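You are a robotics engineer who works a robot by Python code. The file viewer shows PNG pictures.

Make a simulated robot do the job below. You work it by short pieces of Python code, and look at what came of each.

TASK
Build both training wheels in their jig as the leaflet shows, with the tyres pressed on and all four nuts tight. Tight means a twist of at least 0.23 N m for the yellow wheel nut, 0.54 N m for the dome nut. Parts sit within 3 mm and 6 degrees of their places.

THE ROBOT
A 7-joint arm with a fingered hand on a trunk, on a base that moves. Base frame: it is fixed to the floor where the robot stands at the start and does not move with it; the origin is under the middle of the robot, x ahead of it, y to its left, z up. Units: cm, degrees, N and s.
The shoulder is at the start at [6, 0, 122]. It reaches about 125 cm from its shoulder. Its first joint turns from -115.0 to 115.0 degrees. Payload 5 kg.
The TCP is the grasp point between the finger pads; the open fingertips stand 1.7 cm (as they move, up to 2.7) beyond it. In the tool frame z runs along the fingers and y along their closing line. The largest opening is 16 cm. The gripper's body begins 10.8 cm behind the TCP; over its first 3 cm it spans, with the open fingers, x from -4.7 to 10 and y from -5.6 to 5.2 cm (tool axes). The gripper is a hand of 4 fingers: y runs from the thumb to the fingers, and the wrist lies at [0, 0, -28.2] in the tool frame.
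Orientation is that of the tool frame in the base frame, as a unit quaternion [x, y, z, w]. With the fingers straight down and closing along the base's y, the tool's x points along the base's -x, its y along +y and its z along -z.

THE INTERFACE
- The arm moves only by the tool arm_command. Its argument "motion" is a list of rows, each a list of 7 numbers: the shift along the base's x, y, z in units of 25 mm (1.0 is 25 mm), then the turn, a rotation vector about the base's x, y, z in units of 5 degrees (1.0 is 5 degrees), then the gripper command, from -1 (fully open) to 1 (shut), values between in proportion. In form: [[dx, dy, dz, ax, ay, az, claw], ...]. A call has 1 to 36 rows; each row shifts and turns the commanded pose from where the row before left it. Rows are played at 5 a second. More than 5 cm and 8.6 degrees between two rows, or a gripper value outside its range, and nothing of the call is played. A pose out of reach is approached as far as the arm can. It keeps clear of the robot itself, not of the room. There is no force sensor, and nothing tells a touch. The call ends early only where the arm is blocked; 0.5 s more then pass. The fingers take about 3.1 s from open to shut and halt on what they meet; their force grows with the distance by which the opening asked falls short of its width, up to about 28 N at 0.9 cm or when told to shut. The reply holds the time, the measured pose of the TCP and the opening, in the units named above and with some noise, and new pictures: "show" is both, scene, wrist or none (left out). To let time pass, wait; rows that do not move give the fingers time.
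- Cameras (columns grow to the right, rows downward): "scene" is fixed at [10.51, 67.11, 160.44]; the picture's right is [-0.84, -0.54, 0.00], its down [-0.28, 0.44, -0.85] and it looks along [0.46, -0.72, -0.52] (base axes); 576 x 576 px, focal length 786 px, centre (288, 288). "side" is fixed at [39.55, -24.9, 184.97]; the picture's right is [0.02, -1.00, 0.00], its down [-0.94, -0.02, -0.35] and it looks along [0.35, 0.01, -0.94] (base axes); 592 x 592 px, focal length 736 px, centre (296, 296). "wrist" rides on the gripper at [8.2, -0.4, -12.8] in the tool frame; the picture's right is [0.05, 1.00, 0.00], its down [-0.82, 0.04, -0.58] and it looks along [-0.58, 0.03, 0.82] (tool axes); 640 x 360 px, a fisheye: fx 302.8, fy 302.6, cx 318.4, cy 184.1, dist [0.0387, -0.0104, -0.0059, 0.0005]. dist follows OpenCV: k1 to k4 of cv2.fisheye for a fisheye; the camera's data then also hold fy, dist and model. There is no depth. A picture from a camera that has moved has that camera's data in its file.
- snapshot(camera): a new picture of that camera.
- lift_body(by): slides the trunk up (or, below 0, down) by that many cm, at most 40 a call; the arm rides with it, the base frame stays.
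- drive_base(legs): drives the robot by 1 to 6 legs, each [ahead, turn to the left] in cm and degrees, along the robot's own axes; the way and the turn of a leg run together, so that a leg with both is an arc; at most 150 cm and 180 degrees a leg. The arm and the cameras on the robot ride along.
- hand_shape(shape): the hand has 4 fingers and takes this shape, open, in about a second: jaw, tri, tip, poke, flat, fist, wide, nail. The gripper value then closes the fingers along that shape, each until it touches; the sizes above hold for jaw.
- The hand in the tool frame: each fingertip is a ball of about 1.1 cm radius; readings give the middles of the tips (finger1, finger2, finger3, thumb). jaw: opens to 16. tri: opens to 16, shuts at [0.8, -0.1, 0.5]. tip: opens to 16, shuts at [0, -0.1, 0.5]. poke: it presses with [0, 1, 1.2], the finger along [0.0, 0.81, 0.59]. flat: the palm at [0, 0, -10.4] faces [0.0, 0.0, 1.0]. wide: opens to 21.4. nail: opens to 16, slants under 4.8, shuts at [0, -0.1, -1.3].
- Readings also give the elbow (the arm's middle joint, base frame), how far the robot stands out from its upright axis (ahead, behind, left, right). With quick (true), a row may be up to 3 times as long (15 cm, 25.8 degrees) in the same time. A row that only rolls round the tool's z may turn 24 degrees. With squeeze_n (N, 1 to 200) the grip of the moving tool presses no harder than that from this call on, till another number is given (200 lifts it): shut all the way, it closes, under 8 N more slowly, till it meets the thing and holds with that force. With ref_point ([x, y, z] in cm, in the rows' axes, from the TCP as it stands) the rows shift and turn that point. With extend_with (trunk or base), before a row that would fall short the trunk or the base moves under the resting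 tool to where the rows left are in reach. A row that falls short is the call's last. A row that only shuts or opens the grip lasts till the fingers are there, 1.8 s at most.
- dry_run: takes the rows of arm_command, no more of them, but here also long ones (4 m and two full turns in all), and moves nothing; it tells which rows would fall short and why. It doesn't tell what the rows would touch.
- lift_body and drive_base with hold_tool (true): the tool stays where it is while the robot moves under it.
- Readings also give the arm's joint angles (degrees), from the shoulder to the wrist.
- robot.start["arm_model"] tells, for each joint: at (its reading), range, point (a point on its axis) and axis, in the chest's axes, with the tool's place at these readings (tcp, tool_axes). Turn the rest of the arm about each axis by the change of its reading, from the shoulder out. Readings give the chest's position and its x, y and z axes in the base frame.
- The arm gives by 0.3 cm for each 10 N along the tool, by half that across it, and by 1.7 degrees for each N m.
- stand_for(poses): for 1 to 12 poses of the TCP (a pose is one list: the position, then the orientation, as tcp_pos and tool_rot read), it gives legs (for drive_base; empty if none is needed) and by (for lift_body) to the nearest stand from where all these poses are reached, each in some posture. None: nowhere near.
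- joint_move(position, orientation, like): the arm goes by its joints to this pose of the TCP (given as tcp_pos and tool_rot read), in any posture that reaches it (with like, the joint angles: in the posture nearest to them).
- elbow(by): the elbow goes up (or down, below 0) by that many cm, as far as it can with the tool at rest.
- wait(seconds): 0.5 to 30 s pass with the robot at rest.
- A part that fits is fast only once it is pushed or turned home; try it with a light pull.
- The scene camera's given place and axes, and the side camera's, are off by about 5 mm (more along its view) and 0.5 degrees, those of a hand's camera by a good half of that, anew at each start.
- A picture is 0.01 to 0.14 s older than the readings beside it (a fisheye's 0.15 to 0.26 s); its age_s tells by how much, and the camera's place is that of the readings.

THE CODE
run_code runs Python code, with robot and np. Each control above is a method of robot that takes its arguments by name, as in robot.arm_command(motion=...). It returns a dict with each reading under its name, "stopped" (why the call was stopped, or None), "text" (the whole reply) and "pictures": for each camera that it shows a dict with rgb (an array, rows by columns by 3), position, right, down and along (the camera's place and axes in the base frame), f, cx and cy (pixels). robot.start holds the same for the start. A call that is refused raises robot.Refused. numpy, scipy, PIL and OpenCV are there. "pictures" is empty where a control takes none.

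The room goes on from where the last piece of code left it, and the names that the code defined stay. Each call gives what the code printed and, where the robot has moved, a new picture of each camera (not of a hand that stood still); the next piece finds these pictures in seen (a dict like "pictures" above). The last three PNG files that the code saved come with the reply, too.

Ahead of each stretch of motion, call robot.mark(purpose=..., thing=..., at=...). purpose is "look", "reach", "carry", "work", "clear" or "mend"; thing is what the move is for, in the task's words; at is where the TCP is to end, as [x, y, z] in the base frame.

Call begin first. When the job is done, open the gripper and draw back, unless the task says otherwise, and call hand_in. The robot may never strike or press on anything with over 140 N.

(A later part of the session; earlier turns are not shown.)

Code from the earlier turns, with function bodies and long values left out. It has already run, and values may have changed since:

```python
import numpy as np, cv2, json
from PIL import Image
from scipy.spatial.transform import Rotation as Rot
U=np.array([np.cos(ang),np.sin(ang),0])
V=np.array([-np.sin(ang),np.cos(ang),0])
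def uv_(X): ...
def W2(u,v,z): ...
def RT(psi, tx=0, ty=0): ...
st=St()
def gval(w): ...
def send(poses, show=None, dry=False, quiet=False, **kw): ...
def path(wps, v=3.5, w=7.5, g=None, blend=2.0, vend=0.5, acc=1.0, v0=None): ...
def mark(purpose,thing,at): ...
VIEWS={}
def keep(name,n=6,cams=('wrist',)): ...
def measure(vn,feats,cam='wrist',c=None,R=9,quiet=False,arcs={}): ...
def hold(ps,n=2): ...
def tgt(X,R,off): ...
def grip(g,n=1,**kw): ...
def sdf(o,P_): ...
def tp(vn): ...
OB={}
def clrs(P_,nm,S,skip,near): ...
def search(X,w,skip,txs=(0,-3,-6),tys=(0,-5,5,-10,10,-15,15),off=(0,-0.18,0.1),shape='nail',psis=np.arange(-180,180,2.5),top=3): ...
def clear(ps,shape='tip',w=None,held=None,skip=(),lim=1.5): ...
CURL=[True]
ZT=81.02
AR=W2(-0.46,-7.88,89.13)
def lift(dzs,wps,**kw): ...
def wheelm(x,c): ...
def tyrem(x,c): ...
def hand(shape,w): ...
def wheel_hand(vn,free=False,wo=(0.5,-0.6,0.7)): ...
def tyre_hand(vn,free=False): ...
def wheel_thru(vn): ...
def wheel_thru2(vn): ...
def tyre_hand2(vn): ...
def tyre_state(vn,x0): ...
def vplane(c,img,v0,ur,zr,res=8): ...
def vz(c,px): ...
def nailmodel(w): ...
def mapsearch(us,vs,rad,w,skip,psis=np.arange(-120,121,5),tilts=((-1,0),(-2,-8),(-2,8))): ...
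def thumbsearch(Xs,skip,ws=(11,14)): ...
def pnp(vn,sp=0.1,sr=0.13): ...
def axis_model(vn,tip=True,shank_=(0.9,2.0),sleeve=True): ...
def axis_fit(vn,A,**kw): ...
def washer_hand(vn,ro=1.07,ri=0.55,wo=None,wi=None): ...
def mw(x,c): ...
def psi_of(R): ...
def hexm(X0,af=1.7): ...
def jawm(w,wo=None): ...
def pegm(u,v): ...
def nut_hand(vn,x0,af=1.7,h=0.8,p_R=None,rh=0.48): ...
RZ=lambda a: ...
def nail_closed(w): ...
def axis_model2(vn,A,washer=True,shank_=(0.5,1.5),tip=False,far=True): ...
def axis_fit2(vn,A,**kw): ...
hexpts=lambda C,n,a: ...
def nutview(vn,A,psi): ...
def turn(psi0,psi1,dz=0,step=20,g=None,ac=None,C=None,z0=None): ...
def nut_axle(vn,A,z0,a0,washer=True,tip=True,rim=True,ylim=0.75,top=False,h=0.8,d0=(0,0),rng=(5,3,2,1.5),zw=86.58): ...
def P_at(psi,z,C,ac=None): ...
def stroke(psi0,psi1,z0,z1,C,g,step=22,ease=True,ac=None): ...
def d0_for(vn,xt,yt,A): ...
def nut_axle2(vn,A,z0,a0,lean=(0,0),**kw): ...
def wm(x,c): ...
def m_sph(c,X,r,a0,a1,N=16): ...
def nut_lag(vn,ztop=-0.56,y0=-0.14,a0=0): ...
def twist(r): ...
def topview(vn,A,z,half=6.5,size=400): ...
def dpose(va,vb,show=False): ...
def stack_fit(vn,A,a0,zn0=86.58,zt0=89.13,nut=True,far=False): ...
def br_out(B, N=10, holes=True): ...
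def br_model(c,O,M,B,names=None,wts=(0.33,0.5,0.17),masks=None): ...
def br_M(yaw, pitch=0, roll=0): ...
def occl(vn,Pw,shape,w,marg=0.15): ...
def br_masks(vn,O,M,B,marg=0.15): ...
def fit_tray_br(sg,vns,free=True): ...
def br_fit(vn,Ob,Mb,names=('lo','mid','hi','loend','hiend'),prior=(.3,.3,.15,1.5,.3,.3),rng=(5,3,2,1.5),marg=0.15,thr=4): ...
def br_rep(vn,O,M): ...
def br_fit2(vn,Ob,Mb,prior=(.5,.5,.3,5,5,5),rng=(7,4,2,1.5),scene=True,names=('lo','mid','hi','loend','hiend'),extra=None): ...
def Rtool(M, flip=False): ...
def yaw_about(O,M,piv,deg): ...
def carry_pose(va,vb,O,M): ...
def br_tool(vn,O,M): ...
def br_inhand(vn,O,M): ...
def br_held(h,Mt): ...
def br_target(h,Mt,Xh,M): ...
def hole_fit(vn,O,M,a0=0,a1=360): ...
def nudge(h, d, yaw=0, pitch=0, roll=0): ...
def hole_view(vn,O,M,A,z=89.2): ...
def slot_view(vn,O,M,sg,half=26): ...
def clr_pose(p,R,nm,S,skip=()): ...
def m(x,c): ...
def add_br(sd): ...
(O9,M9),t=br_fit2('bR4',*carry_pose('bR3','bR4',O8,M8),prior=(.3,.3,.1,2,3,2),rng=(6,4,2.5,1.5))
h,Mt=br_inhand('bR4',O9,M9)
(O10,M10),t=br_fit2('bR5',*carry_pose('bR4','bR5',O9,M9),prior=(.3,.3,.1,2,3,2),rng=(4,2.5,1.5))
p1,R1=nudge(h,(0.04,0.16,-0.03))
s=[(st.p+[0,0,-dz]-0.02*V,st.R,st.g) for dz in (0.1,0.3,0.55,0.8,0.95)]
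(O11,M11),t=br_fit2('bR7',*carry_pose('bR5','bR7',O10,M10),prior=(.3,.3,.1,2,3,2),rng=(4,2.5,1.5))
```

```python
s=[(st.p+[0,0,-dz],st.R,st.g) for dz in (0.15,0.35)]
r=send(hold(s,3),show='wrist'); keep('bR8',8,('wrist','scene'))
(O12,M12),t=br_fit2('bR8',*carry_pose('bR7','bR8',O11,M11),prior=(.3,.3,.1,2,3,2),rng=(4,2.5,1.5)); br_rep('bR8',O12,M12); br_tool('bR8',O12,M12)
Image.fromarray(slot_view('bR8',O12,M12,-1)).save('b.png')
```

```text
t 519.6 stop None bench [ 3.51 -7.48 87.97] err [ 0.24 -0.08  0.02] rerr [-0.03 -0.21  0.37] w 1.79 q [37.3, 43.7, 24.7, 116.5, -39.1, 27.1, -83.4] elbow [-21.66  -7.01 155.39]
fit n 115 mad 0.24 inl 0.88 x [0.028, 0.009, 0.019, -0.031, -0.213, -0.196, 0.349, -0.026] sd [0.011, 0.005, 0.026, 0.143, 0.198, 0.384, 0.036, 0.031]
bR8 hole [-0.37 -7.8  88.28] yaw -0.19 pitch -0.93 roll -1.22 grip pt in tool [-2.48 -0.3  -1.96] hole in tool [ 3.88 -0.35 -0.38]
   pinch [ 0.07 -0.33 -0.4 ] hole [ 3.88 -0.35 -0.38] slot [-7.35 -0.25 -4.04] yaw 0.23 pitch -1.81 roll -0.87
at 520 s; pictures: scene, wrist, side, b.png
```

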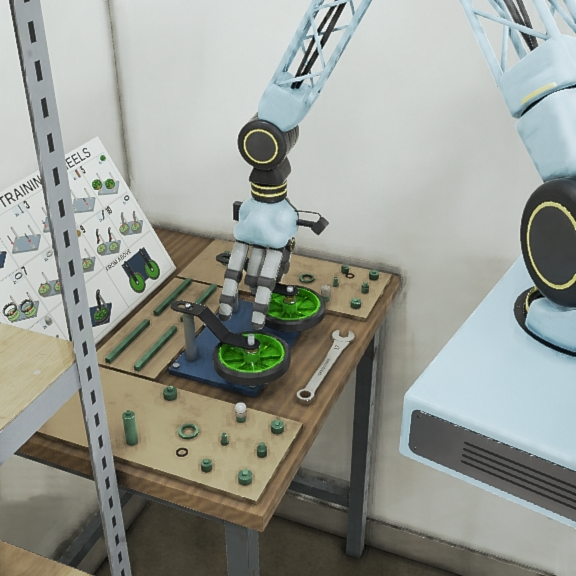

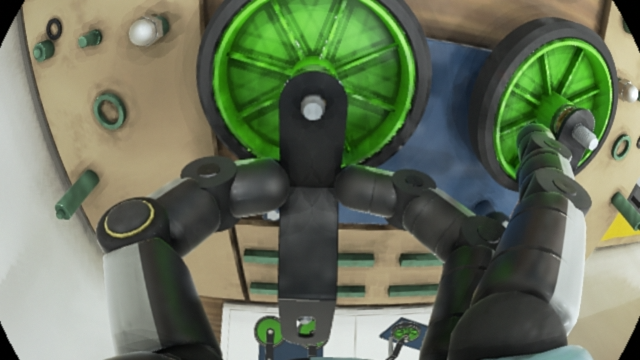

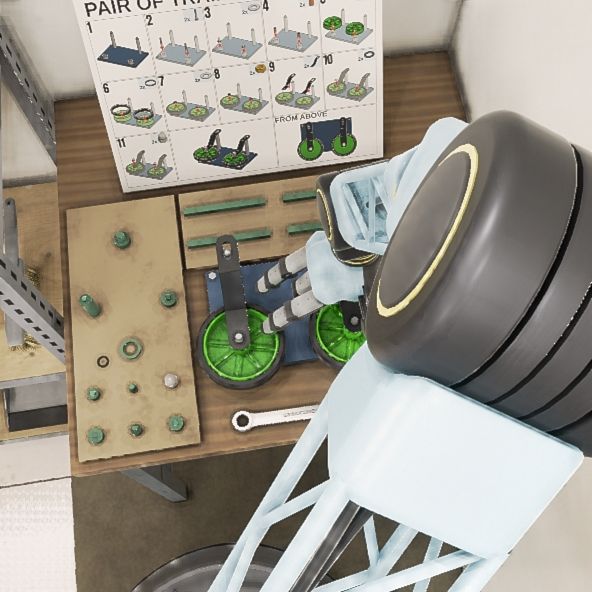

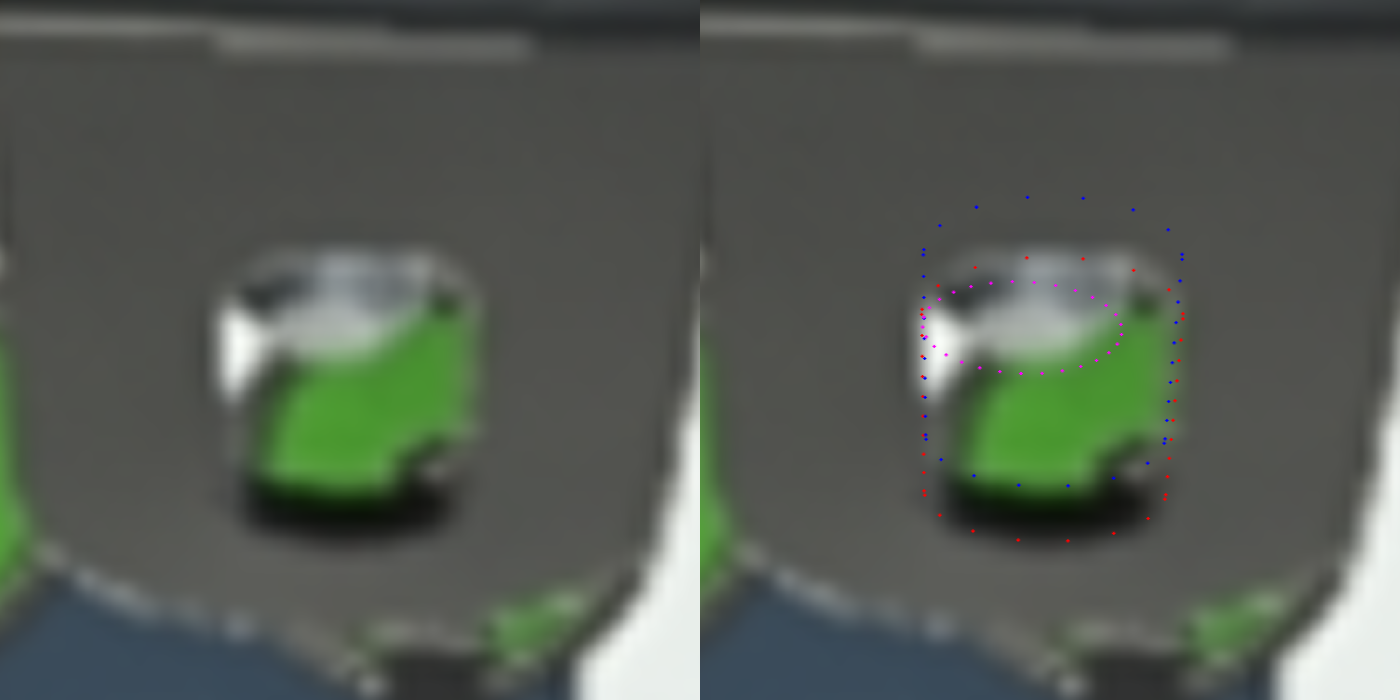

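```python
h,Mt=br_inhand('bR8',O12,M12)
p1,R1=nudge(h,(0,-0.02,0),yaw=-0.3)
s=[(p1+[0,0,-dz],R1,st.g) for dz in (0.12,0.35,0.58,0.7)]
r=send(hold(s,2),show='wrist'); keep('bR9',6,('wrist','scene'))
(O13,M13),t=br_fit2('bR9',*carry_pose('bR8','bR9',O12,M12),prior=(.3,.3,.1,2,3,2),rng=(4,2.5,1.5)); br_rep('bR9',O13,M13); br_tool('bR9',O13,M13)
a=slot_view('bR9',O13,M13,-1)
p,R=tp('bR9'); ok=abs(np.degrees(-(R.inv().as_matrix()@M13)[2,0])+1.7)<1.5
if ok:
    mark('clear','right bracket',st.p+[0,0,5])
    r=grip(gval(4.0),2,squeeze_n=200); keep('bR10',6,('wrist','scene'))
    (O14,M14),t=br_fit2('bR10',O13,M13,prior=(.3,.3,.1,2,3,2),rng=(4,2.5,1.5)); br_rep('bR10',O14,M14); Image.fromarray(t).save('a.png')
    a=np.vstack([a,slot_view('bR10',O14,M14,-1)])
Image.fromarray(a).save('b.png')
```

```text
t 520.9 stop None bench [ 3.28 -7.37 87.1 ] err [-0.01  0.02 -0.14] rerr [-0.01 -0.11  0.19] w 1.79 q [36.7, 44.4, 23.9, 116.4, -39.5, 26.4, -82.6] elbow [-20.98  -6.85 155.05]
fit n 116 mad 0.27 inl 0.74 x [-0.045, 0.0, 0.01, 0.133, 0.586, 0.379, 0.066, -0.16] sd [0.019, 0.005, 0.025, 0.159, 0.192, 0.414, 0.052, 0.029]
bR9 hole [-0.64 -7.66 87.37] yaw -0.53 pitch -0.45 roll -0.80 grip pt in tool [-2.43 -0.3  -1.97] hole in tool [ 3.9  -0.36 -0.32]
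   pinch [ 0.1  -0.33 -0.38] hole [ 3.9  -0.36 -0.32] slot [-7.28 -0.25 -4.1 ] yaw 0.37 pitch -1.23 roll -0.49
t 522.8 stop None bench [ 3.28 -7.35 87.15] err [-0.01  0.04 -0.09] rerr [-0.01 -0.15  0.19] w 3.93 q [36.7, 44.3, 23.9, 116.4, -39.4, 26.4, -82.6] elbow [-20.98  -6.85 155.05]
fit n 121 mad 0.27 inl 0.81 x [0.04, -0.012, -0.024, 0.841, 0.175, 1.082, 0.047, -0.188] sd [0.016, 0.005, 0.026, 0.172, 0.181, 0.425, 0.048, 0.028]
bR10 hole [-0.59 -7.74 87.33] yaw 0.31 pitch -0.27 roll 0.29 grip pt in tool [-2.47 -0.33 -1.9 ] hole in tool [ 3.86 -0.44 -0.23]
at 523 s; pictures: scene, wrist, side, a.png, b.png
```

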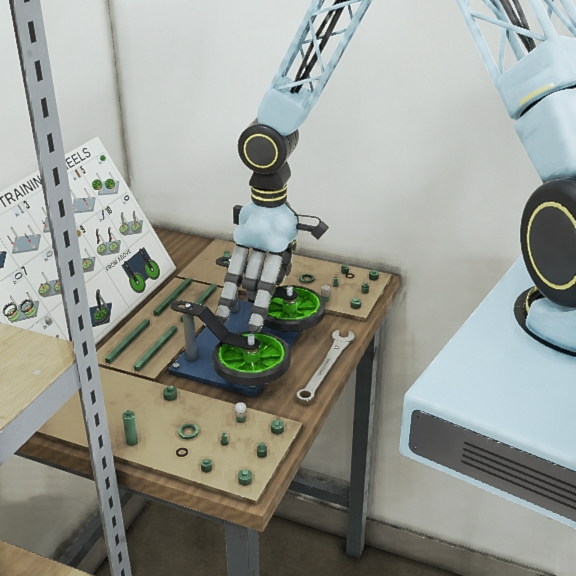

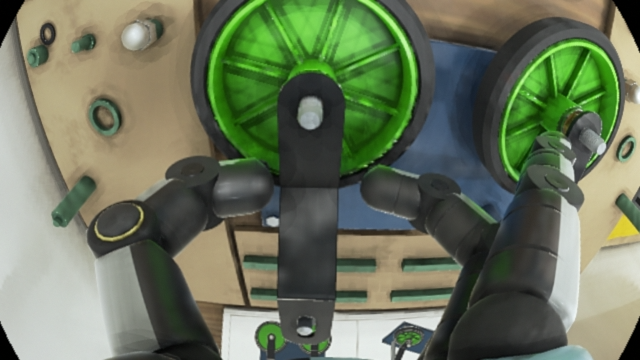

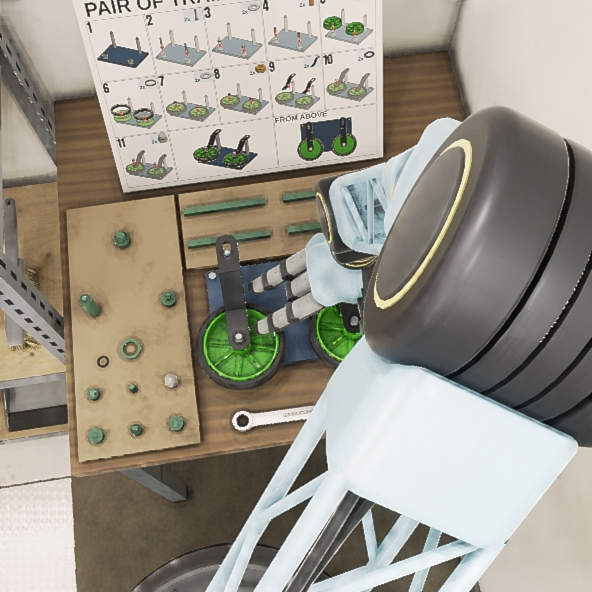

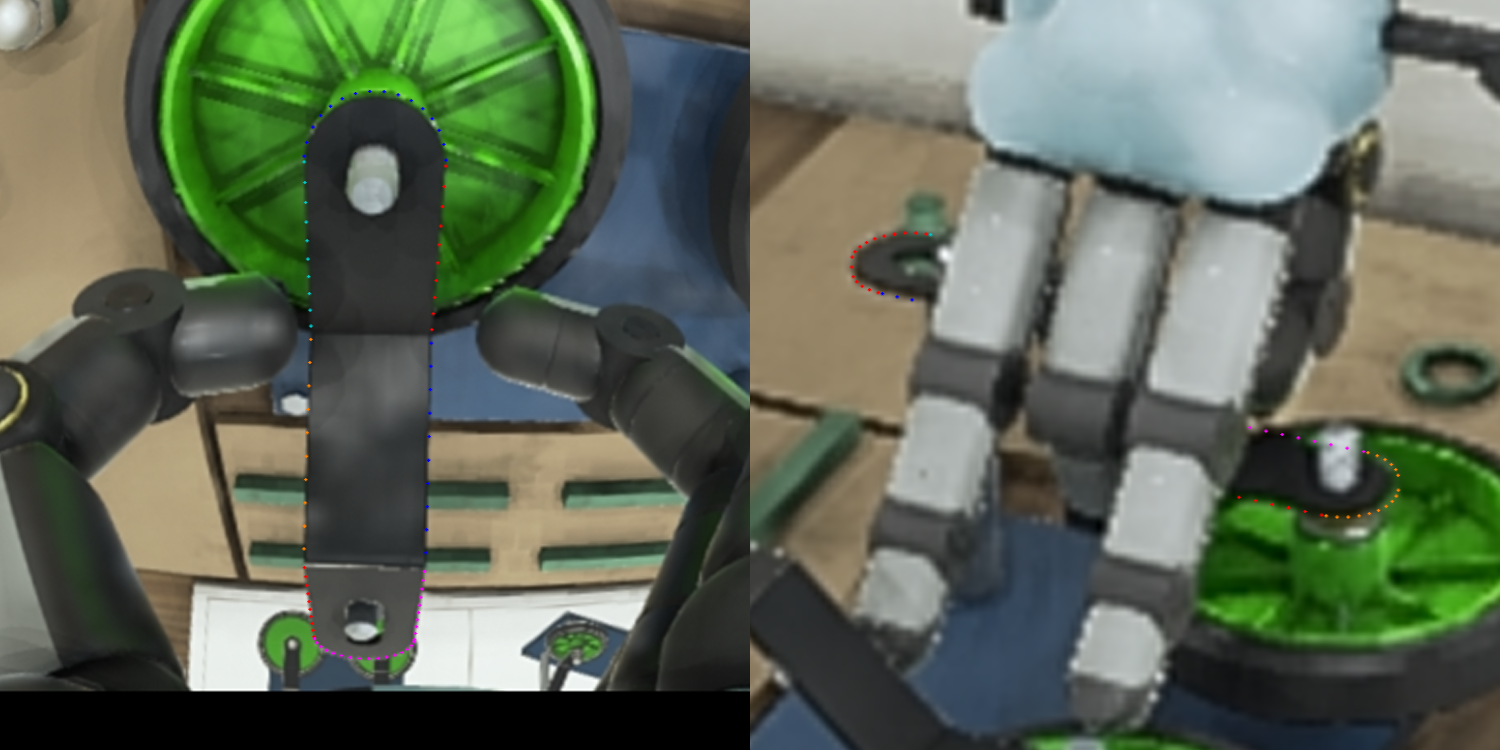

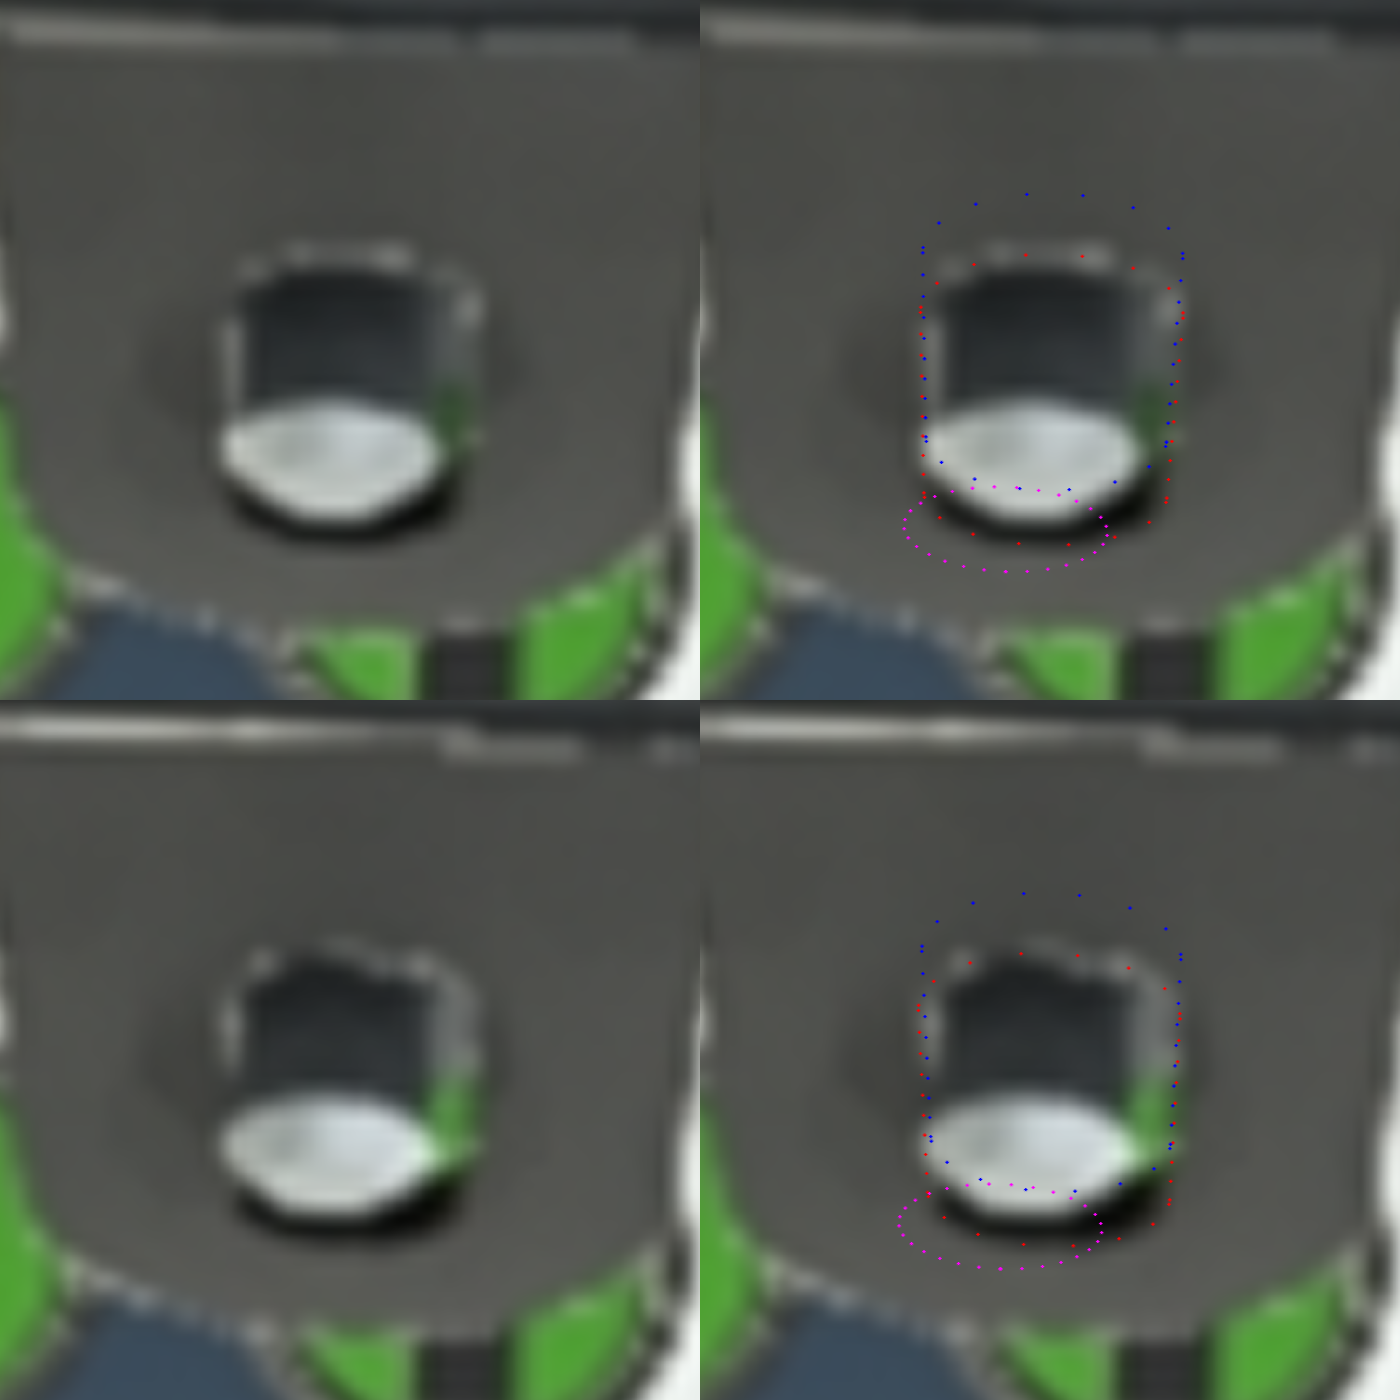

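```python
add_br('R')
for k in ('pinL','pinR'): print(OB[k])
OB['brPostL']=('c',np.array([9.26,29.2,87.0]),0.95,0.0); OB['brPostR']=('c',np.array([9.26,-28.95,87.0]),0.95,0.0)
T=[]
for vn in ('bR4','bR7','bR10'):
    T+=measure(vn,['Rblk','scFR'])
for vn in ('br8','br10','br12'):
    T+=measure(vn,['Lblk','scFL'])
Image.fromarray(np.hstack(T)).save('a.png')
CURL[0]=False
XR=W2(-4.92,-28.36,ZT); XL=W2(1.35,28.36,ZT)
for w in (2.0,0.9):
    print('R w',w); search(XR,w,('Rblk',),txs=(0,-2,-4),tys=(0,-5,5,-10,10,-15,15,-20,20),off=(0.08,-0.12,-0.2))
print('L'); search(XL,2.0,('Lblk',),txs=(0,-2,-4),tys=(0,-5,5),off=(0.08,-0.12,-0.2),top=5)
CURL[0]=True
```

```text
('c', array([10.65,  8.12, 92.3 ]), 0.45, np.float64(0.0))
('c', array([10.65, -7.88, 92.3 ]), 0.45, np.float64(0.0))
bR4 Rblk d [0.19 0.2 ] r 0.936 mad 0.20 inl 0.97 
bR7 Rblk d [-0.04  0.15] r 0.938 mad 0.21 inl 0.90 
bR7 scFR d [-0.1   0.07] r 0.507 mad 0.18 inl 0.72 
bR10 Rblk d [-0.04  0.36] r 0.934 mad 0.25 inl 0.93 
bR10 scFR d [-0.25  0.15] r 0.541 mad 0.21 inl 0.96 
br8 Lblk d [-0.04 -0.12] r 0.924 mad 0.15 inl 1.00 
br8 scFL d [0.01 0.07] r 0.396 mad 0.21 inl 0.72 
br10 Lblk d [-0.09  0.01] r 0.940 mad 0.24 inl 0.94 
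br10 scFL d [-0.09  0.01] r 0.525 mad 0.19 inl 1.00 
br12 Lblk d [0.01 0.06] r 0.935 mad 0.24 inl 0.83 
br12 scFL d [-0.02  0.11] r 0.538 mad 0.13 inl 1.00 
R w 2.0
  tx 0 [(-0.25, -47.5, -10, ('pegCR', 'thumb')), (-0.2, -42.5, -15, ('wall', 'thumb')), (-0.26, 90.0, 20, ('pegDR', 'thumb'))]
  tx -2 [(-0.27, -47.5, -10, ('pegCR', 'thumb')), (-0.22, -45.0, -15, ('pegCR', 'thumb')), (-0.25, 92.5, 20, ('pegCR', 'f2'))]
  tx -4 [(-0.19, 92.5, 20, ('pegDR', 'thumb')), (-0.31, -45.0, -15, ('wall', 'thumb')), (-0.37, -47.5, -10, ('wall', 'thumb'))]
R w 0.9
  tx 0 [(-0.1, -45.0, -10, ('wall', 'thumb')), (-0.16, -42.5, -15, ('trayR', 'idle')), (-0.49, -47.5, -5, ('wall', 'palm'))]
  tx -2 [(-0.18, -42.5, -15, ('wall', 'thumb')), (-0.23, -47.5, -10, ('pegCR', 'thumb')), (-0.29, -42.5, -20, ('domeR', 'idle'))]
  tx -4 [(-0.21, -45.0, -15, ('pegCR', 'thumb')), (-0.29, -47.5, -10, ('wall', 'palm')), (-0.23, -42.5, -20, ('domeR', 'idle'))]
L
  tx 0 [(0.46, 155.0, 0, ('cupL', 'f2')), (0.37, 155.0, -5, ('domeL', 'idle')), (0.37, 155.0, 5, ('trayL', 'idle')), (0.19, 112.5, 5, ('pegAL', 'idle')), (0.17, 52.5, 5, ('shelf', 'wrist'))]
  tx -2 [(0.47, 152.5, -5, ('pegAL', 'idle')), (0.37, 112.5, 5, ('brPostL', 'thumb')), (0.27, 155.0, 0, ('asmL', 'idle')), (0.22, 155.0, 5, ('asmL', 'idle')), (0.08, 52.5, 0, ('cupL', 'thumb'))]
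  tx -4 [(0.4, 152.5, 0, ('asmL', 'idle')), (0.45, 150.0, -5, ('domeL', 'idle')), (0.27, 117.5, 5, ('shelf', 'wrist')), (0.25, 155.0, 5, ('asmL', 'idle')), (0.15, 115.0, 0, ('pegAL', 'idle'))]
at 523 s; pictures: a.png
```

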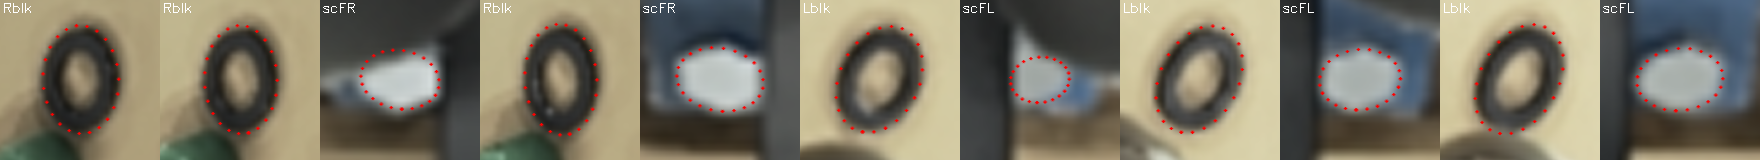

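```python
for k in OB:
    if k.startswith('peg') and k.endswith('R'): print(k,OB[k])
CURL[0]=False
def best_pick(X,skip,w=2.0,psis=np.arange(-180,180,2.5),txs=(0,-2),tys=(0,-5,-10,5,10)):
    nm,S=hand('nail',w); near=[n for n in OB if sdf(OB[n],uv_(X)[None])[0]<17]; out=[]
    for tx in txs:
        for ty in tys:
            P_=np.array([uv_(tgt(X,R,(0.08,-0.12,-0.2))+R.apply(S[:,:3])) for R in [RT(psi,tx,ty) for psi in psis]])
            b,who=clrs(P_,nm,S,skip,near); i=np.argmax(b); out.append((round(float(b[i]),2),float(psis[i]),tx,ty,who[i]))
    out.sort(key=lambda a:-a[0]+0.012*abs(a[3])); return out[0]
for u in (-6.5,-5.7,-4.9,-4.0,-3.0,-1.5):
    print(u,[ (v,best_pick(W2(u,v,ZT),('Rblk',))) for v in (-27.2,-26.7,-26.2)])
CURL[0]=True
```

```text
pegAR ('c', array([ -9.5 , -18.38,  82.3 ]), 1.05, 0.0)
pegBR ('c', array([ -9.5 , -23.98,  82.3 ]), 0.75, 0.0)
pegCR ('c', array([ -9.5 , -29.52,  82.3 ]), 1.05, 0.0)
pegDR ('c', array([ -3.5 , -29.52,  82.3 ]), 0.87, 0.0)
pegApinR ('c', array([ -9.5 , -18.38,  82.7 ]), 0.4, 0.0)
pegBpinR ('c', array([ -9.5 , -23.98,  83.15]), 0.42, 0.0)
pegCpinR ('c', array([ -9.5 , -29.52,  82.7 ]), 0.4, 0.0)
pegDpinR ('c', array([ -3.5 , -29.52,  82.7 ]), 0.4, 0.0)
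-6.5 [(-27.2, (0.25, -95.0, -2, -10, ('pegDR', 'f2'))), (-26.7, (0.53, -92.5, 0, 0, ('pegCR', 'thumb'))), (-26.2, (0.52, -85.0, 0, 0, ('pegBR', 'thumb')))]
-5.7 [(-27.2, (0.3, -92.5, -2, -10, ('pegCR', 'thumb'))), (-26.7, (0.55, -92.5, -2, 0, ('wall', 'back'))), (-26.2, (0.39, -82.5, -2, 0, ('brPostR', 'idle')))]
-4.9 [(-27.2, (0.32, -92.5, 0, -5, ('pegCR', 'thumb'))), (-26.7, (0.46, -95.0, 0, 0, ('pegBR', 'thumb'))), (-26.2, (0.3, -80.0, 0, -5, ('brPostR', 'idle')))]
-4.0 [(-27.2, (0.59, -97.5, -2, -5, ('pegDR', 'f2'))), (-26.7, (0.37, -97.5, 0, 0, ('pegBR', 'thumb'))), (-26.2, (0.42, 52.5, -2, 10, ('pegDR', 'thumb')))]
-3.0 [(-27.2, (0.69, -97.5, -2, -5, ('brPostR', 'idle'))), (-26.7, (0.63, -100.0, 0, 0, ('pegBpinR', 'thumb'))), (-26.2, (0.43, -77.5, -2, -5, ('cupR', 'f2')))]
-1.5 [(-27.2, (0.44, -100.0, -2, -5, ('wall', 'idle'))), (-26.7, (0.63, -100.0, -2, 0, ('brPostR', 'idle'))), (-26.2, (0.14, -100.0, -2, 0, ('brPostR', 'idle')))]
at 523 s; pictures: none, as the robot has not moved
```

```python
CURL[0]=False
Xs=[W2(-5.2,-28.1,0),W2(-5.35,-27.2,0),W2(-5.45,-26.45,0)]
res=[]
for which in ('thumb','f2'):
  for w in (2.0,4.5,7,10,14):
    shp='nail' if w<4.8 else 'tip'; nm,S=hand(shp,w); idx=[i for i,n in enumerate(nm) if n==which]; ball=S[idx[-1]]
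    keepi=[i for i,n in enumerate(nm) if not(n==which and np.linalg.norm(S[i,:3]-ball[:3])<0.7)]; S2=S[keepi]; nm2=[('thumb' if nm[i]==which else 'x_'+nm[i]) for i in keepi]
    cfg=[(psi,tx,ty) for psi in range(-180,180,5) for tx in ((-4,-8,-14) if which=='thumb' else (4,8)) for ty in (0,-8,8,-16,16)]
    Rs=[RT(*c_) for c_ in cfg]; b=np.full(len(cfg),9.); who=[None]*len(cfg)
    for X in Xs:
        Xc=X+[0,0,81.1+ball[3]]
        P_=np.array([uv_(Xc+R.apply(S2[:,:3]-ball[:3])) for R in Rs]); b1,w1=clrs(P_,nm2,S2,('Rblk',),[n for n in OB if sdf(OB[n],uv_(Xc)[None])[0]<24])
        who=[a if x<y else c_ for a,c_,x,y in zip(w1,who,b1,b)]; b=np.minimum(b,b1)
    res+=[(which,w,cfg[i],round(float(b[i]),2),who[i]) for i in range(len(cfg))]
for lo in range(-180,180,15):
    rr=sorted([a for a in res if lo<=a[2][0]<lo+15],key=lambda a:-min(a[3],1.0)+0.015*abs(a[2][2])+0.01*abs(a[2][1])+0.01*a[1])[:2]
    print(lo,rr)
CURL[0]=True
```

```text
-180 [('f2', 14, (-170, 4, 0), -0.76, ('wall', 'x_idle')), ('f2', 14, (-175, 8, 0), -0.79, ('asmR', 'x_thumb'))]
-165 [('f2', 14, (-165, 4, 0), -0.93, ('wall', 'x_idle')), ('f2', 14, (-165, 4, -8), -0.87, ('wall', 'x_idle'))]
-150 [('f2', 14, (-140, 4, -16), -0.79, ('wall', 'x_idle')), ('f2', 14, (-140, 4, -8), -0.98, ('wall', 'x_idle'))]
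-135 [('f2', 14, (-125, 4, -16), -0.31, ('wall', 'x_idle')), ('f2', 14, (-125, 4, -8), -0.55, ('wall', 'x_idle'))]
-120 [('f2', 14, (-120, 4, -16), -0.1, ('pegDpinR', 'x_idle')), ('f2', 14, (-115, 4, -16), -0.2, ('pegDpinR', 'x_idle'))]
-105 [('f2', 10, (-100, 4, 0), 0.03, ('pegDR', 'thumb')), ('f2', 7, (-100, 4, 0), -0.16, ('wall', 'x_wrist'))]
-90 [('thumb', 14, (-85, -8, -8), 0.95, ('pegDR', 'thumb')), ('thumb', 14, (-80, -4, -8), 0.9, ('pegDR', 'thumb'))]
-75 [('thumb', 10, (-75, -8, -8), 0.9, ('pegDR', 'thumb')), ('thumb', 14, (-75, -4, -8), 0.88, ('pegDR', 'thumb'))]
-60 [('thumb', 7, (-60, -8, -8), 0.8, ('pegDR', 'thumb')), ('thumb', 10, (-60, -8, -8), 0.8, ('pegDR', 'thumb'))]
-45 [('thumb', 14, (-45, -4, 8), -0.15, ('asmR', 'x_idle')), ('thumb', 2.0, (-45, -4, 0), -0.55, ('asmR', 'x_idle'))]
-30 [('thumb', 10, (-20, -14, -8), -0.36, ('asmR', 'x_idle')), ('thumb', 7, (-30, -14, -8), -0.72, ('asmR', 'x_idle'))]
-15 [('thumb', 10, (-15, -14, -8), -0.36, ('asmR', 'x_idle')), ('thumb', 10, (-10, -14, -8), -0.7, ('wall', 'x_wrist'))]
0 [('thumb', 14, (10, -14, 0), 0.02, ('pegDR', 'thumb')), ('thumb', 14, (5, -14, -8), 0.11, ('asmR', 'x_f2'))]
15 [('thumb', 14, (20, -4, 0), 0.13, ('pegDR', 'thumb')), ('thumb', 14, (25, -4, 0), 0.11, ('pegDR', 'thumb'))]
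30 [('thumb', 7, (40, -4, 0), 0.08, ('pegDR', 'thumb')), ('thumb', 10, (30, -4, 0), 0.1, ('pegDR', 'thumb'))]
45 [('thumb', 7, (45, -4, 0), 0.07, ('pegDR', 'thumb')), ('thumb', 10, (45, -4, 0), 0.07, ('pegDR', 'thumb'))]
60 [('thumb', 10, (60, -4, 8), 0.09, ('pegDR', 'thumb')), ('thumb', 14, (70, -4, 8), 0.13, ('pegDR', 'thumb'))]
75 [('thumb', 7, (75, -4, 16), 0.2, ('pegDR', 'thumb')), ('thumb', 10, (80, -4, 16), 0.23, ('pegDR', 'thumb'))]
90 [('f2', 7, (100, 4, 16), -0.05, ('trayR', 'x_idle')), ('f2', 7, (95, 4, 16), -0.11, ('wall', 'x_cam'))]
105 [('f2', 7, (105, 4, 16), -0.15, ('wall', 'x_idle')), ('f2', 10, (110, 4, 16), -0.23, ('wall', 'x_idle'))]
120 [('f2', 14, (120, 8, 0), -0.58, ('wall', 'x_idle')), ('f2', 14, (120, 8, 8), -0.51, ('pegBpinR', 'x_idle'))]
135 [('f2', 14, (135, 4, 0), -1.04, ('wall', 'x_idle')), ('f2', 14, (140, 4, 0), -1.13, ('wall', 'x_idle'))]
150 [('f2', 14, (150, 8, -16), -1.37, ('asmR', 'x_thumb')), ('f2', 14, (150, 8, -8), -1.7, ('asmR', 'x_thumb'))]
165 [('f2', 10, (175, 4, 0), -2.55, ('wall', 'x_idle')), ('f2', 10, (175, 4, 8), -2.53, ('wall', 'x_idle'))]
at 523 s; pictures: none, as the robot has not moved
```

```python
for w in (2.0,4.5,7,10):
    rr=sorted([a for a in res if a[0]=='thumb' and a[1]==w and -110<=a[2][0]<=-55],key=lambda a:-min(a[3],1.0)+0.015*abs(a[2][2])+0.01*abs(a[2][1])+0.004*abs(a[2][0]+92))[:5]
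    print(w,[(a[2],a[3],a[4]) for a in rr])
for vn in VIEWS:
    r_=VIEWS[vn].get('r',{})
    if r_.get('shape') in('tip','jaw') and 6<r_['width']<15: print(vn,r_['shape'],r_['width'],r_['fingertips'][1],r_['fingertips'][3],uv_(VIEWS[vn]['cmd']),round(psi_of(VIEWS[vn]['R'])))
```

```text
2.0 [((-55, -4, -8), 0.13, ('pegCR', 'thumb')), ((-60, -4, -8), 0.05, ('pegCR', 'thumb')), ((-65, -4, -8), 0.01, ('pegCR', 'thumb')), ((-70, -4, -8), -0.07, ('brLoPinR', 'x_idle')), ((-55, -8, -8), 0.02, ('pegCR', 'thumb'))]
4.5 [((-55, -4, 0), 0.17, ('pegCR', 'thumb')), ((-55, -4, -8), 0.13, ('pegCR', 'thumb')), ((-60, -4, 0), -0.02, ('wall', 'x_back')), ((-60, -4, -8), 0.05, ('pegCR', 'thumb')), ((-75, -4, -8), -0.03, ('brPostR', 'x_idle'))]
7 [((-75, -14, -16), 0.99, ('pegDR', 'thumb')), ((-70, -14, -8), 0.89, ('pegDR', 'thumb')), ((-65, -8, -8), 0.83, ('pegDR', 'thumb')), ((-70, -14, -16), 0.96, ('pegDR', 'thumb')), ((-65, -14, -8), 0.85, ('pegDR', 'thumb'))]
10 [((-75, -8, -8), 0.9, ('pegDR', 'thumb')), ((-75, -14, -8), 0.92, ('pegDR', 'thumb')), ((-80, -14, -16), 1.02, ('pegDR', 'thumb')), ((-75, -14, -16), 0.99, ('pegDR', 'thumb')), ((-70, -14, -8), 0.89, ('pegDR', 'thumb'))]
w1 jaw 12.36 [0.04, 7.23, 0.73] [-0.06, -7.43, 0.34] [20.   24.18 84.33] 20
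w2 jaw 9.08 [0.0, 5.98, 0.59] [0.02, -6.29, 0.39] [20.   24.18 90.53] 20
w3 jaw 9.07 [0.0, 5.98, 0.59] [0.02, -6.29, 0.39] [-0.46  8.21 88.6 ] 20
w4 jaw 9.07 [0.0, 5.98, 0.59] [0.02, -6.29, 0.39] [-0.47  8.26 87.4 ] 20
w5 jaw 9.07 [0.0, 5.98, 0.59] [0.02, -6.29, 0.39] [-0.47  8.26 85.25] 20
w6 jaw 12.29 [-0.05, 7.24, 0.69] [-0.08, -7.45, 0.38] [-0.47  8.26 85.25] 20
w7 jaw 12.31 [-0.05, 7.24, 0.69] [-0.08, -7.45, 0.38] [ 20.13 -23.87  84.43] -45
w8 jaw 9.48 [0.02, 6.22, 0.62] [0.02, -6.67, 0.42] [ 20.22 -23.71  84.33] -45
w9 jaw 9.16 [0.01, 6.09, 0.58] [0.04, -6.43, 0.35] [-0.33 -7.84 88.75] -45
w10 jaw 9.16 [0.01, 6.09, 0.58] [0.04, -6.43, 0.35] [-0.36 -7.74 87.55] -45
w11 jaw 9.16 [0.01, 6.09, 0.58] [0.04, -6.43, 0.35] [-0.36 -7.74 85.35] -45
t1 jaw 13.98 [-0.06, 8.11, 0.58] [-0.02, -8.3, 0.42] [20.62  7.96 83.98] -28
t2 jaw 11.41 [-0.03, 7.24, 0.64] [-0.01, -7.88, 0.41] [20.65  8.08 83.93] -28
t3 jaw 11.17 [-0.01, 6.96, 0.7] [-0.01, -7.48, 0.44] [-0.22  8.26 88.32] -45
t4 jaw 11.09 [-0.01, 6.96, 0.7] [0.02, -7.35, 0.43] [-0.22  8.32 86.72] -45
t5 jaw 11.09 [-0.01, 6.96, 0.7] [0.02, -7.35, 0.43] [-0.22  8.32 85.77] -45
t6 jaw 11.05 [-0.01, 6.96, 0.7] [0.02, -7.35, 0.43] [-0.22  8.32 85.17] -45
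t7 jaw 10.93 [-0.02, 6.93, 0.59] [0.03, -7.38, 0.32] [-0.22  8.32 84.57] -45
t8 jaw 10.92 [0.0, 6.9, 0.68] [0.03, -7.38, 0.32] [-0.22  8.32 85.97] -45
t9 jaw 14.04 [0.07, 7.99, 0.65] [-0.06, -8.26, 0.47] [-0.22  8.32 85.22] -45
u1 jaw 13.97 [0.07, 7.99, 0.65] [0.0, -8.21, 0.48] [20.64 -7.62 83.98] -20
u2 jaw 11.51 [-0.1, 7.13, 0.62] [0.01, -7.86, 0.4] [20.68 -7.5  83.95] -20
u3 jaw 11.2 [0.06, 6.96, 0.67] [0.04, -7.39, 0.37] [-0.32 -7.73 88.28] -47
u4 jaw 10.69 [-0.03, 6.75, 0.55] [0.02, -7.09, 0.4] [-0.35 -7.7  86.68] -47
u5 jaw 10.57 [-0.03, 6.75, 0.55] [0.02, -7.09, 0.4] [-0.35 -7.7  84.53] -47
u6 jaw 10.58 [-0.03, 6.75, 0.55] [0.02, -7.09, 0.4] [-0.35 -7.7  85.88] -47
u7 jaw 14.02 [0.0, 8.09, 0.57] [-0.05, -8.22, 0.38] [-0.35 -7.7  85.23] -47
v1 jaw 14.01 [0.0, 8.09, 0.57] [-0.05, -8.22, 0.38] [ 10.   -23.24  84.25] -50
v2 jaw 14.0 [0.0, 8.09, 0.57] [-0.04, -8.29, 0.45] [ 10.23 -23.04  83.23] -50
v3 jaw 14.0 [0.0, 8.09, 0.57] [0.03, -8.22, 0.38] [ 11.78 -19.49  83.23] -50
v4 jaw 14.01 [0.0, 8.09, 0.57] [0.01, -8.34, 0.4] [  6.5 -20.   96. ] -28
at 523 s; pictures: none, as the robot has not moved
```

```python
Rd=RT(-78,-8,-8); wd=9.0; tb=np.array([0.08,-wd/2-1.3,0.42])
B0=W2(-5.36,-28.32,82.27); pd=B0-Rd.apply(tb); ph=pd+[0,0,1.5]; print(uv_(pd))
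pth=lift([0.5,1.7,3.3],[(st.p+[0,0,5.8],st.R),(W2(0.5,-15,93),RT(-30,-3,-3)),(ph+[0,0,5.5]+1.0*V,Rd),(ph,Rd)],v=3.0,w=7.8,acc=1.0,blend=2.0,vend=0.4)
pth=[(p,R,gval(min(wd,4.0+max(0,i-3)*0.8))) for i,(p,R,g) in enumerate(pth)]
print(len(pth),clear(pth[:5],'nail',4.0)[:4]); 
sv=(st.p,st.R); st.p,st.R=pth[4][:2]; print(clear(pth[5:],'tip')[:8]); st.p,st.R=ph,Rd; print(clear([(pd,Rd,gval(wd)),(pd+1.9*V-0.2*U,Rd,gval(wd))],'tip')[:8]); st.p,st.R=sv
print(send(pth,dry=True))
```

```text
[  0.18 -27.05  83.49]
17 [((0.07, 'idle', 1), 'BM4L'), ((0.07, 'idle', 1), 'BM5L'), ((0.22, 'idle', 0), 'BM3L'), ((0.25, 'idle', 2), 'BM6L')]
[((0.07, 'idle', 5), 'BM7R'), ((0.31, 'idle', 5), 'BHiR'), ((0.45, 'idle', 5), 'BM6R'), ((0.48, 'idle', 11), 'brPostR'), ((0.59, 'idle', 3), 'pinR'), ((0.69, 'thumb', 11), 'pegDR'), ((0.8, 'thumb', 11), 'pegDpinR'), ((0.93, 'idle', 5), 'BM5R')]
[((-0.36, 'idle', 0), 'brPostR'), ((-0.16, 'thumb', 0), 'Rblk'), ((0.04, 'thumb', 0), 'pegDR'), ((0.51, 'thumb', 0), 'pegDpinR'), ((0.72, 'thumb', 0), 'trayR'), ((1.32, 'idle', 1), 'brLoPinR'), ((1.35, 'thumb', 0), 'table'), ((1.39, 'thumb', 0), 'pegCR')]
every row is in reach
fingertips at the last pose, as now bent (base frame): [[86.1, -43.4, 87.4], [79.0, -49.7, 86.5], [88.3, -48.9, 88.2], [73.1, -52.1, 85.9]]
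at 523 s; pictures: scene, wrist, side
```

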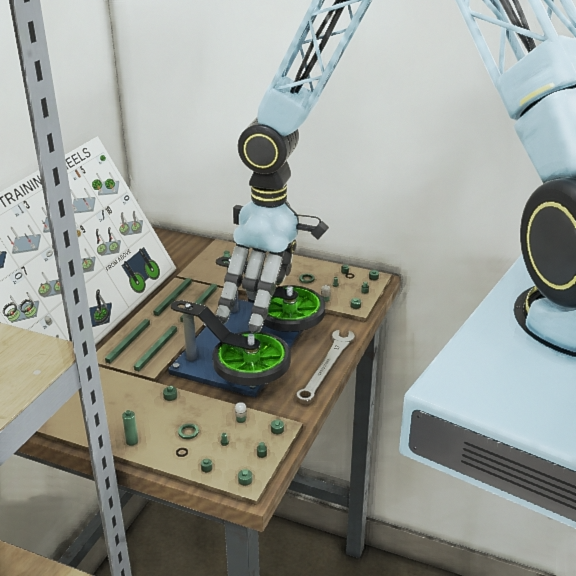

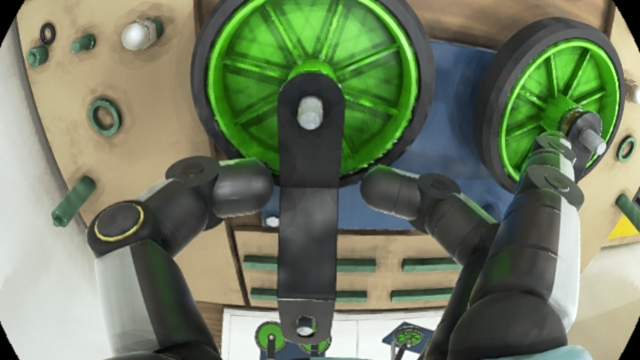

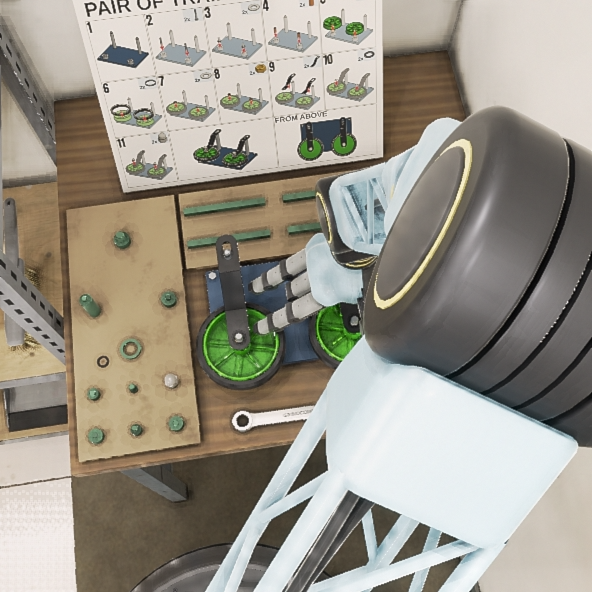

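```python
Rd=RT(-71,-8,-8); pd=B0-Rd.apply(tb); ph=pd+[0,0,1.5]; print(uv_(pd))
sp=st.p; pre=[(sp-0.2*V+[0,0,0.3],st.R,st.g),(sp-0.4*V-0.2*U+[0,0,1.5],st.R,st.g),(sp-0.45*V-0.6*U+[0,0,3.2],st.R,st.g)]
st.p=pre[-1][0]; pth=pre+path([(W2(1.5,-8.6,93.6),st.R),(W2(-0.5,-17,94),RT(-25,-4,-3)),(ph+[0,0,6.5]+1.0*V,Rd),(ph,Rd)],v=3.0,w=7.8,acc=1.0,blend=2.0,vend=0.4,v0=1.7); st.p=sp
pth=[(p,R,gval(min(wd,4.0+max(0,i-3)*0.8))) for i,(p,R,g) in enumerate(pth)]
c1=clear(pth[:5],'nail',4.0); print(len(pth),c1[:4]); 
sv=(st.p,st.R); st.p,st.R=pth[4][:2]; c2=clear(pth[5:],'tip'); print(c2[:6]); st.p,st.R=ph,Rd; c3=clear([(pd,Rd,gval(wd)),(pd+1.9*V-0.2*U,Rd,gval(wd))],'tip'); print(c3[:8]); st.p,st.R=sv
t=send(pth,dry=True); print(t)
if c1[0][0][0]>0.3 and c2[0][0][0]>0.55 and t.startswith('every'):
    mark('reach','right black spring washer',pd)
    r=send(hold(pth,3),show='wrist'); keep('k1',6); print(r['fingertips'])
    T=measure('k1',['Rblk']); print(uv_(tp('k1')[0]+tp('k1')[1].apply(np.array(r['fingertips'][3])+[0.08,0,0])))
    Image.fromarray(cv2.resize(VIEWS['k1']['wrist']['rgb'][80:240,100:340],None,fx=5,fy=5,interpolation=cv2.INTER_CUBIC)).save('a.png')
```

```text
[ -0.01 -26.38  83.49]
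17 [((0.26, 'idle', 0), 'BM3L'), ((0.3, 'idle', 0), 'BM4L'), ((0.39, 'idle', 1), 'BM5L'), ((0.52, 'thumb', 0), 'BM0R')]
[((0.68, 'thumb', 11), 'pegDR'), ((0.79, 'thumb', 11), 'pegDpinR'), ((1.34, 'thumb', 11), 'Rblk')]
[((-0.16, 'thumb', 0), 'Rblk'), ((0.03, 'thumb', 0), 'pegDR'), ((0.5, 'thumb', 0), 'pegDpinR'), ((0.59, 'idle', 1), 'brLoPinR'), ((0.72, 'thumb', 0), 'trayR'), ((1.24, 'idle', 0), 'brPostR'), ((1.35, 'thumb', 0), 'table'), ((1.37, 'thumb', 0), 'pegCR')]
every row is in reach
fingertips at the last pose, as now bent (base frame): [[84.8, -41.6, 87.5], [78.5, -48.8, 86.5], [87.6, -46.9, 88.2], [72.9, -51.9, 85.9]]
at 523 s; pictures: scene, wrist, side
```

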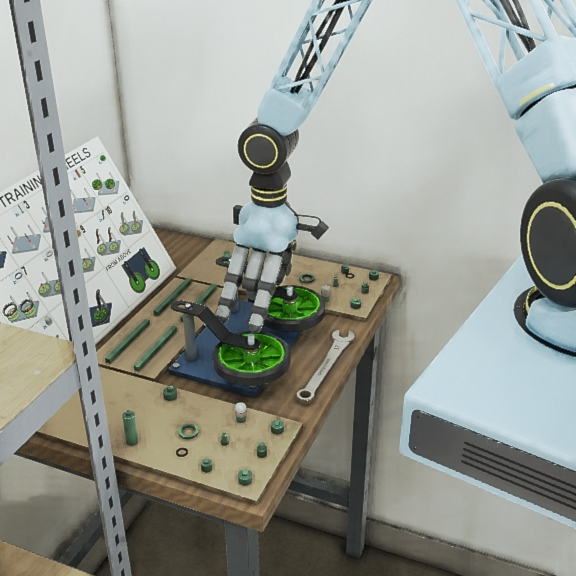

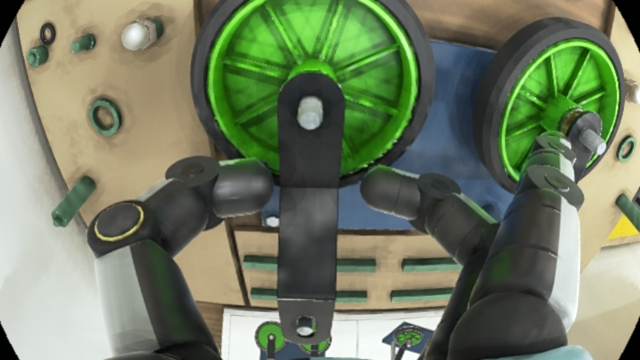

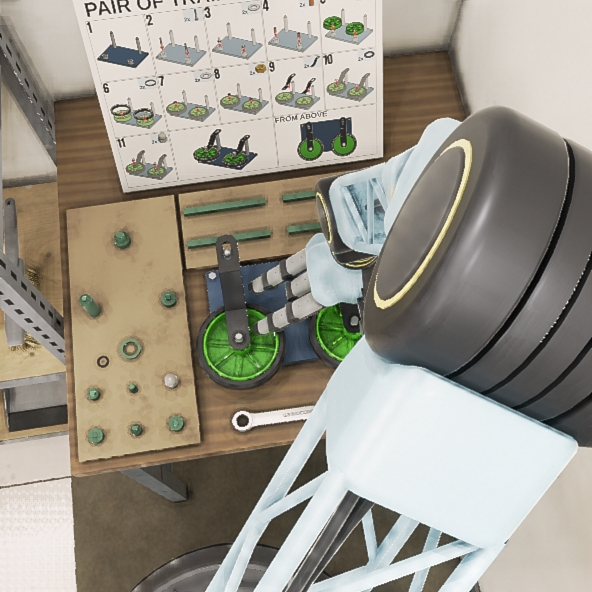

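```python
mark('reach','right black spring washer',pd)
r=send(hold(pth,3),show='wrist'); keep('k1',6); print(r['fingertips'])
T=measure('k1',['Rblk']); print(uv_(tp('k1')[0]+tp('k1')[1].apply(np.array(r['fingertips'][3])+[0.08,0,0])))
Image.fromarray(cv2.resize(VIEWS['k1']['wrist']['rgb'][60:220,80:320],None,fx=5,fy=5,interpolation=cv2.INTER_CUBIC)).save('a.png')
```

```text
t 527.0 stop None bench [  0.02 -26.46  85.  ] err [ 0.05 -0.07  0.01] rerr [-0.03 -0.13  0.31] w 8.87 q [43.4, 47.2, 10.7, 110.3, -15.8, 12.9, -52.2] elbow [-24.04 -11.94 152.7 ]
[[2.97, 12.23, -1.16], [-0.03, 5.49, 0.61], [-3.02, 12.56, -1.45], [0.02, -5.69, 0.34]]
k1 Rblk d [0.06 0.1 ] r 0.901 mad 0.16 inl 0.69 
[ -5.23 -28.37  83.86]
at 527 s; pictures: scene, wrist, side, a.png
```

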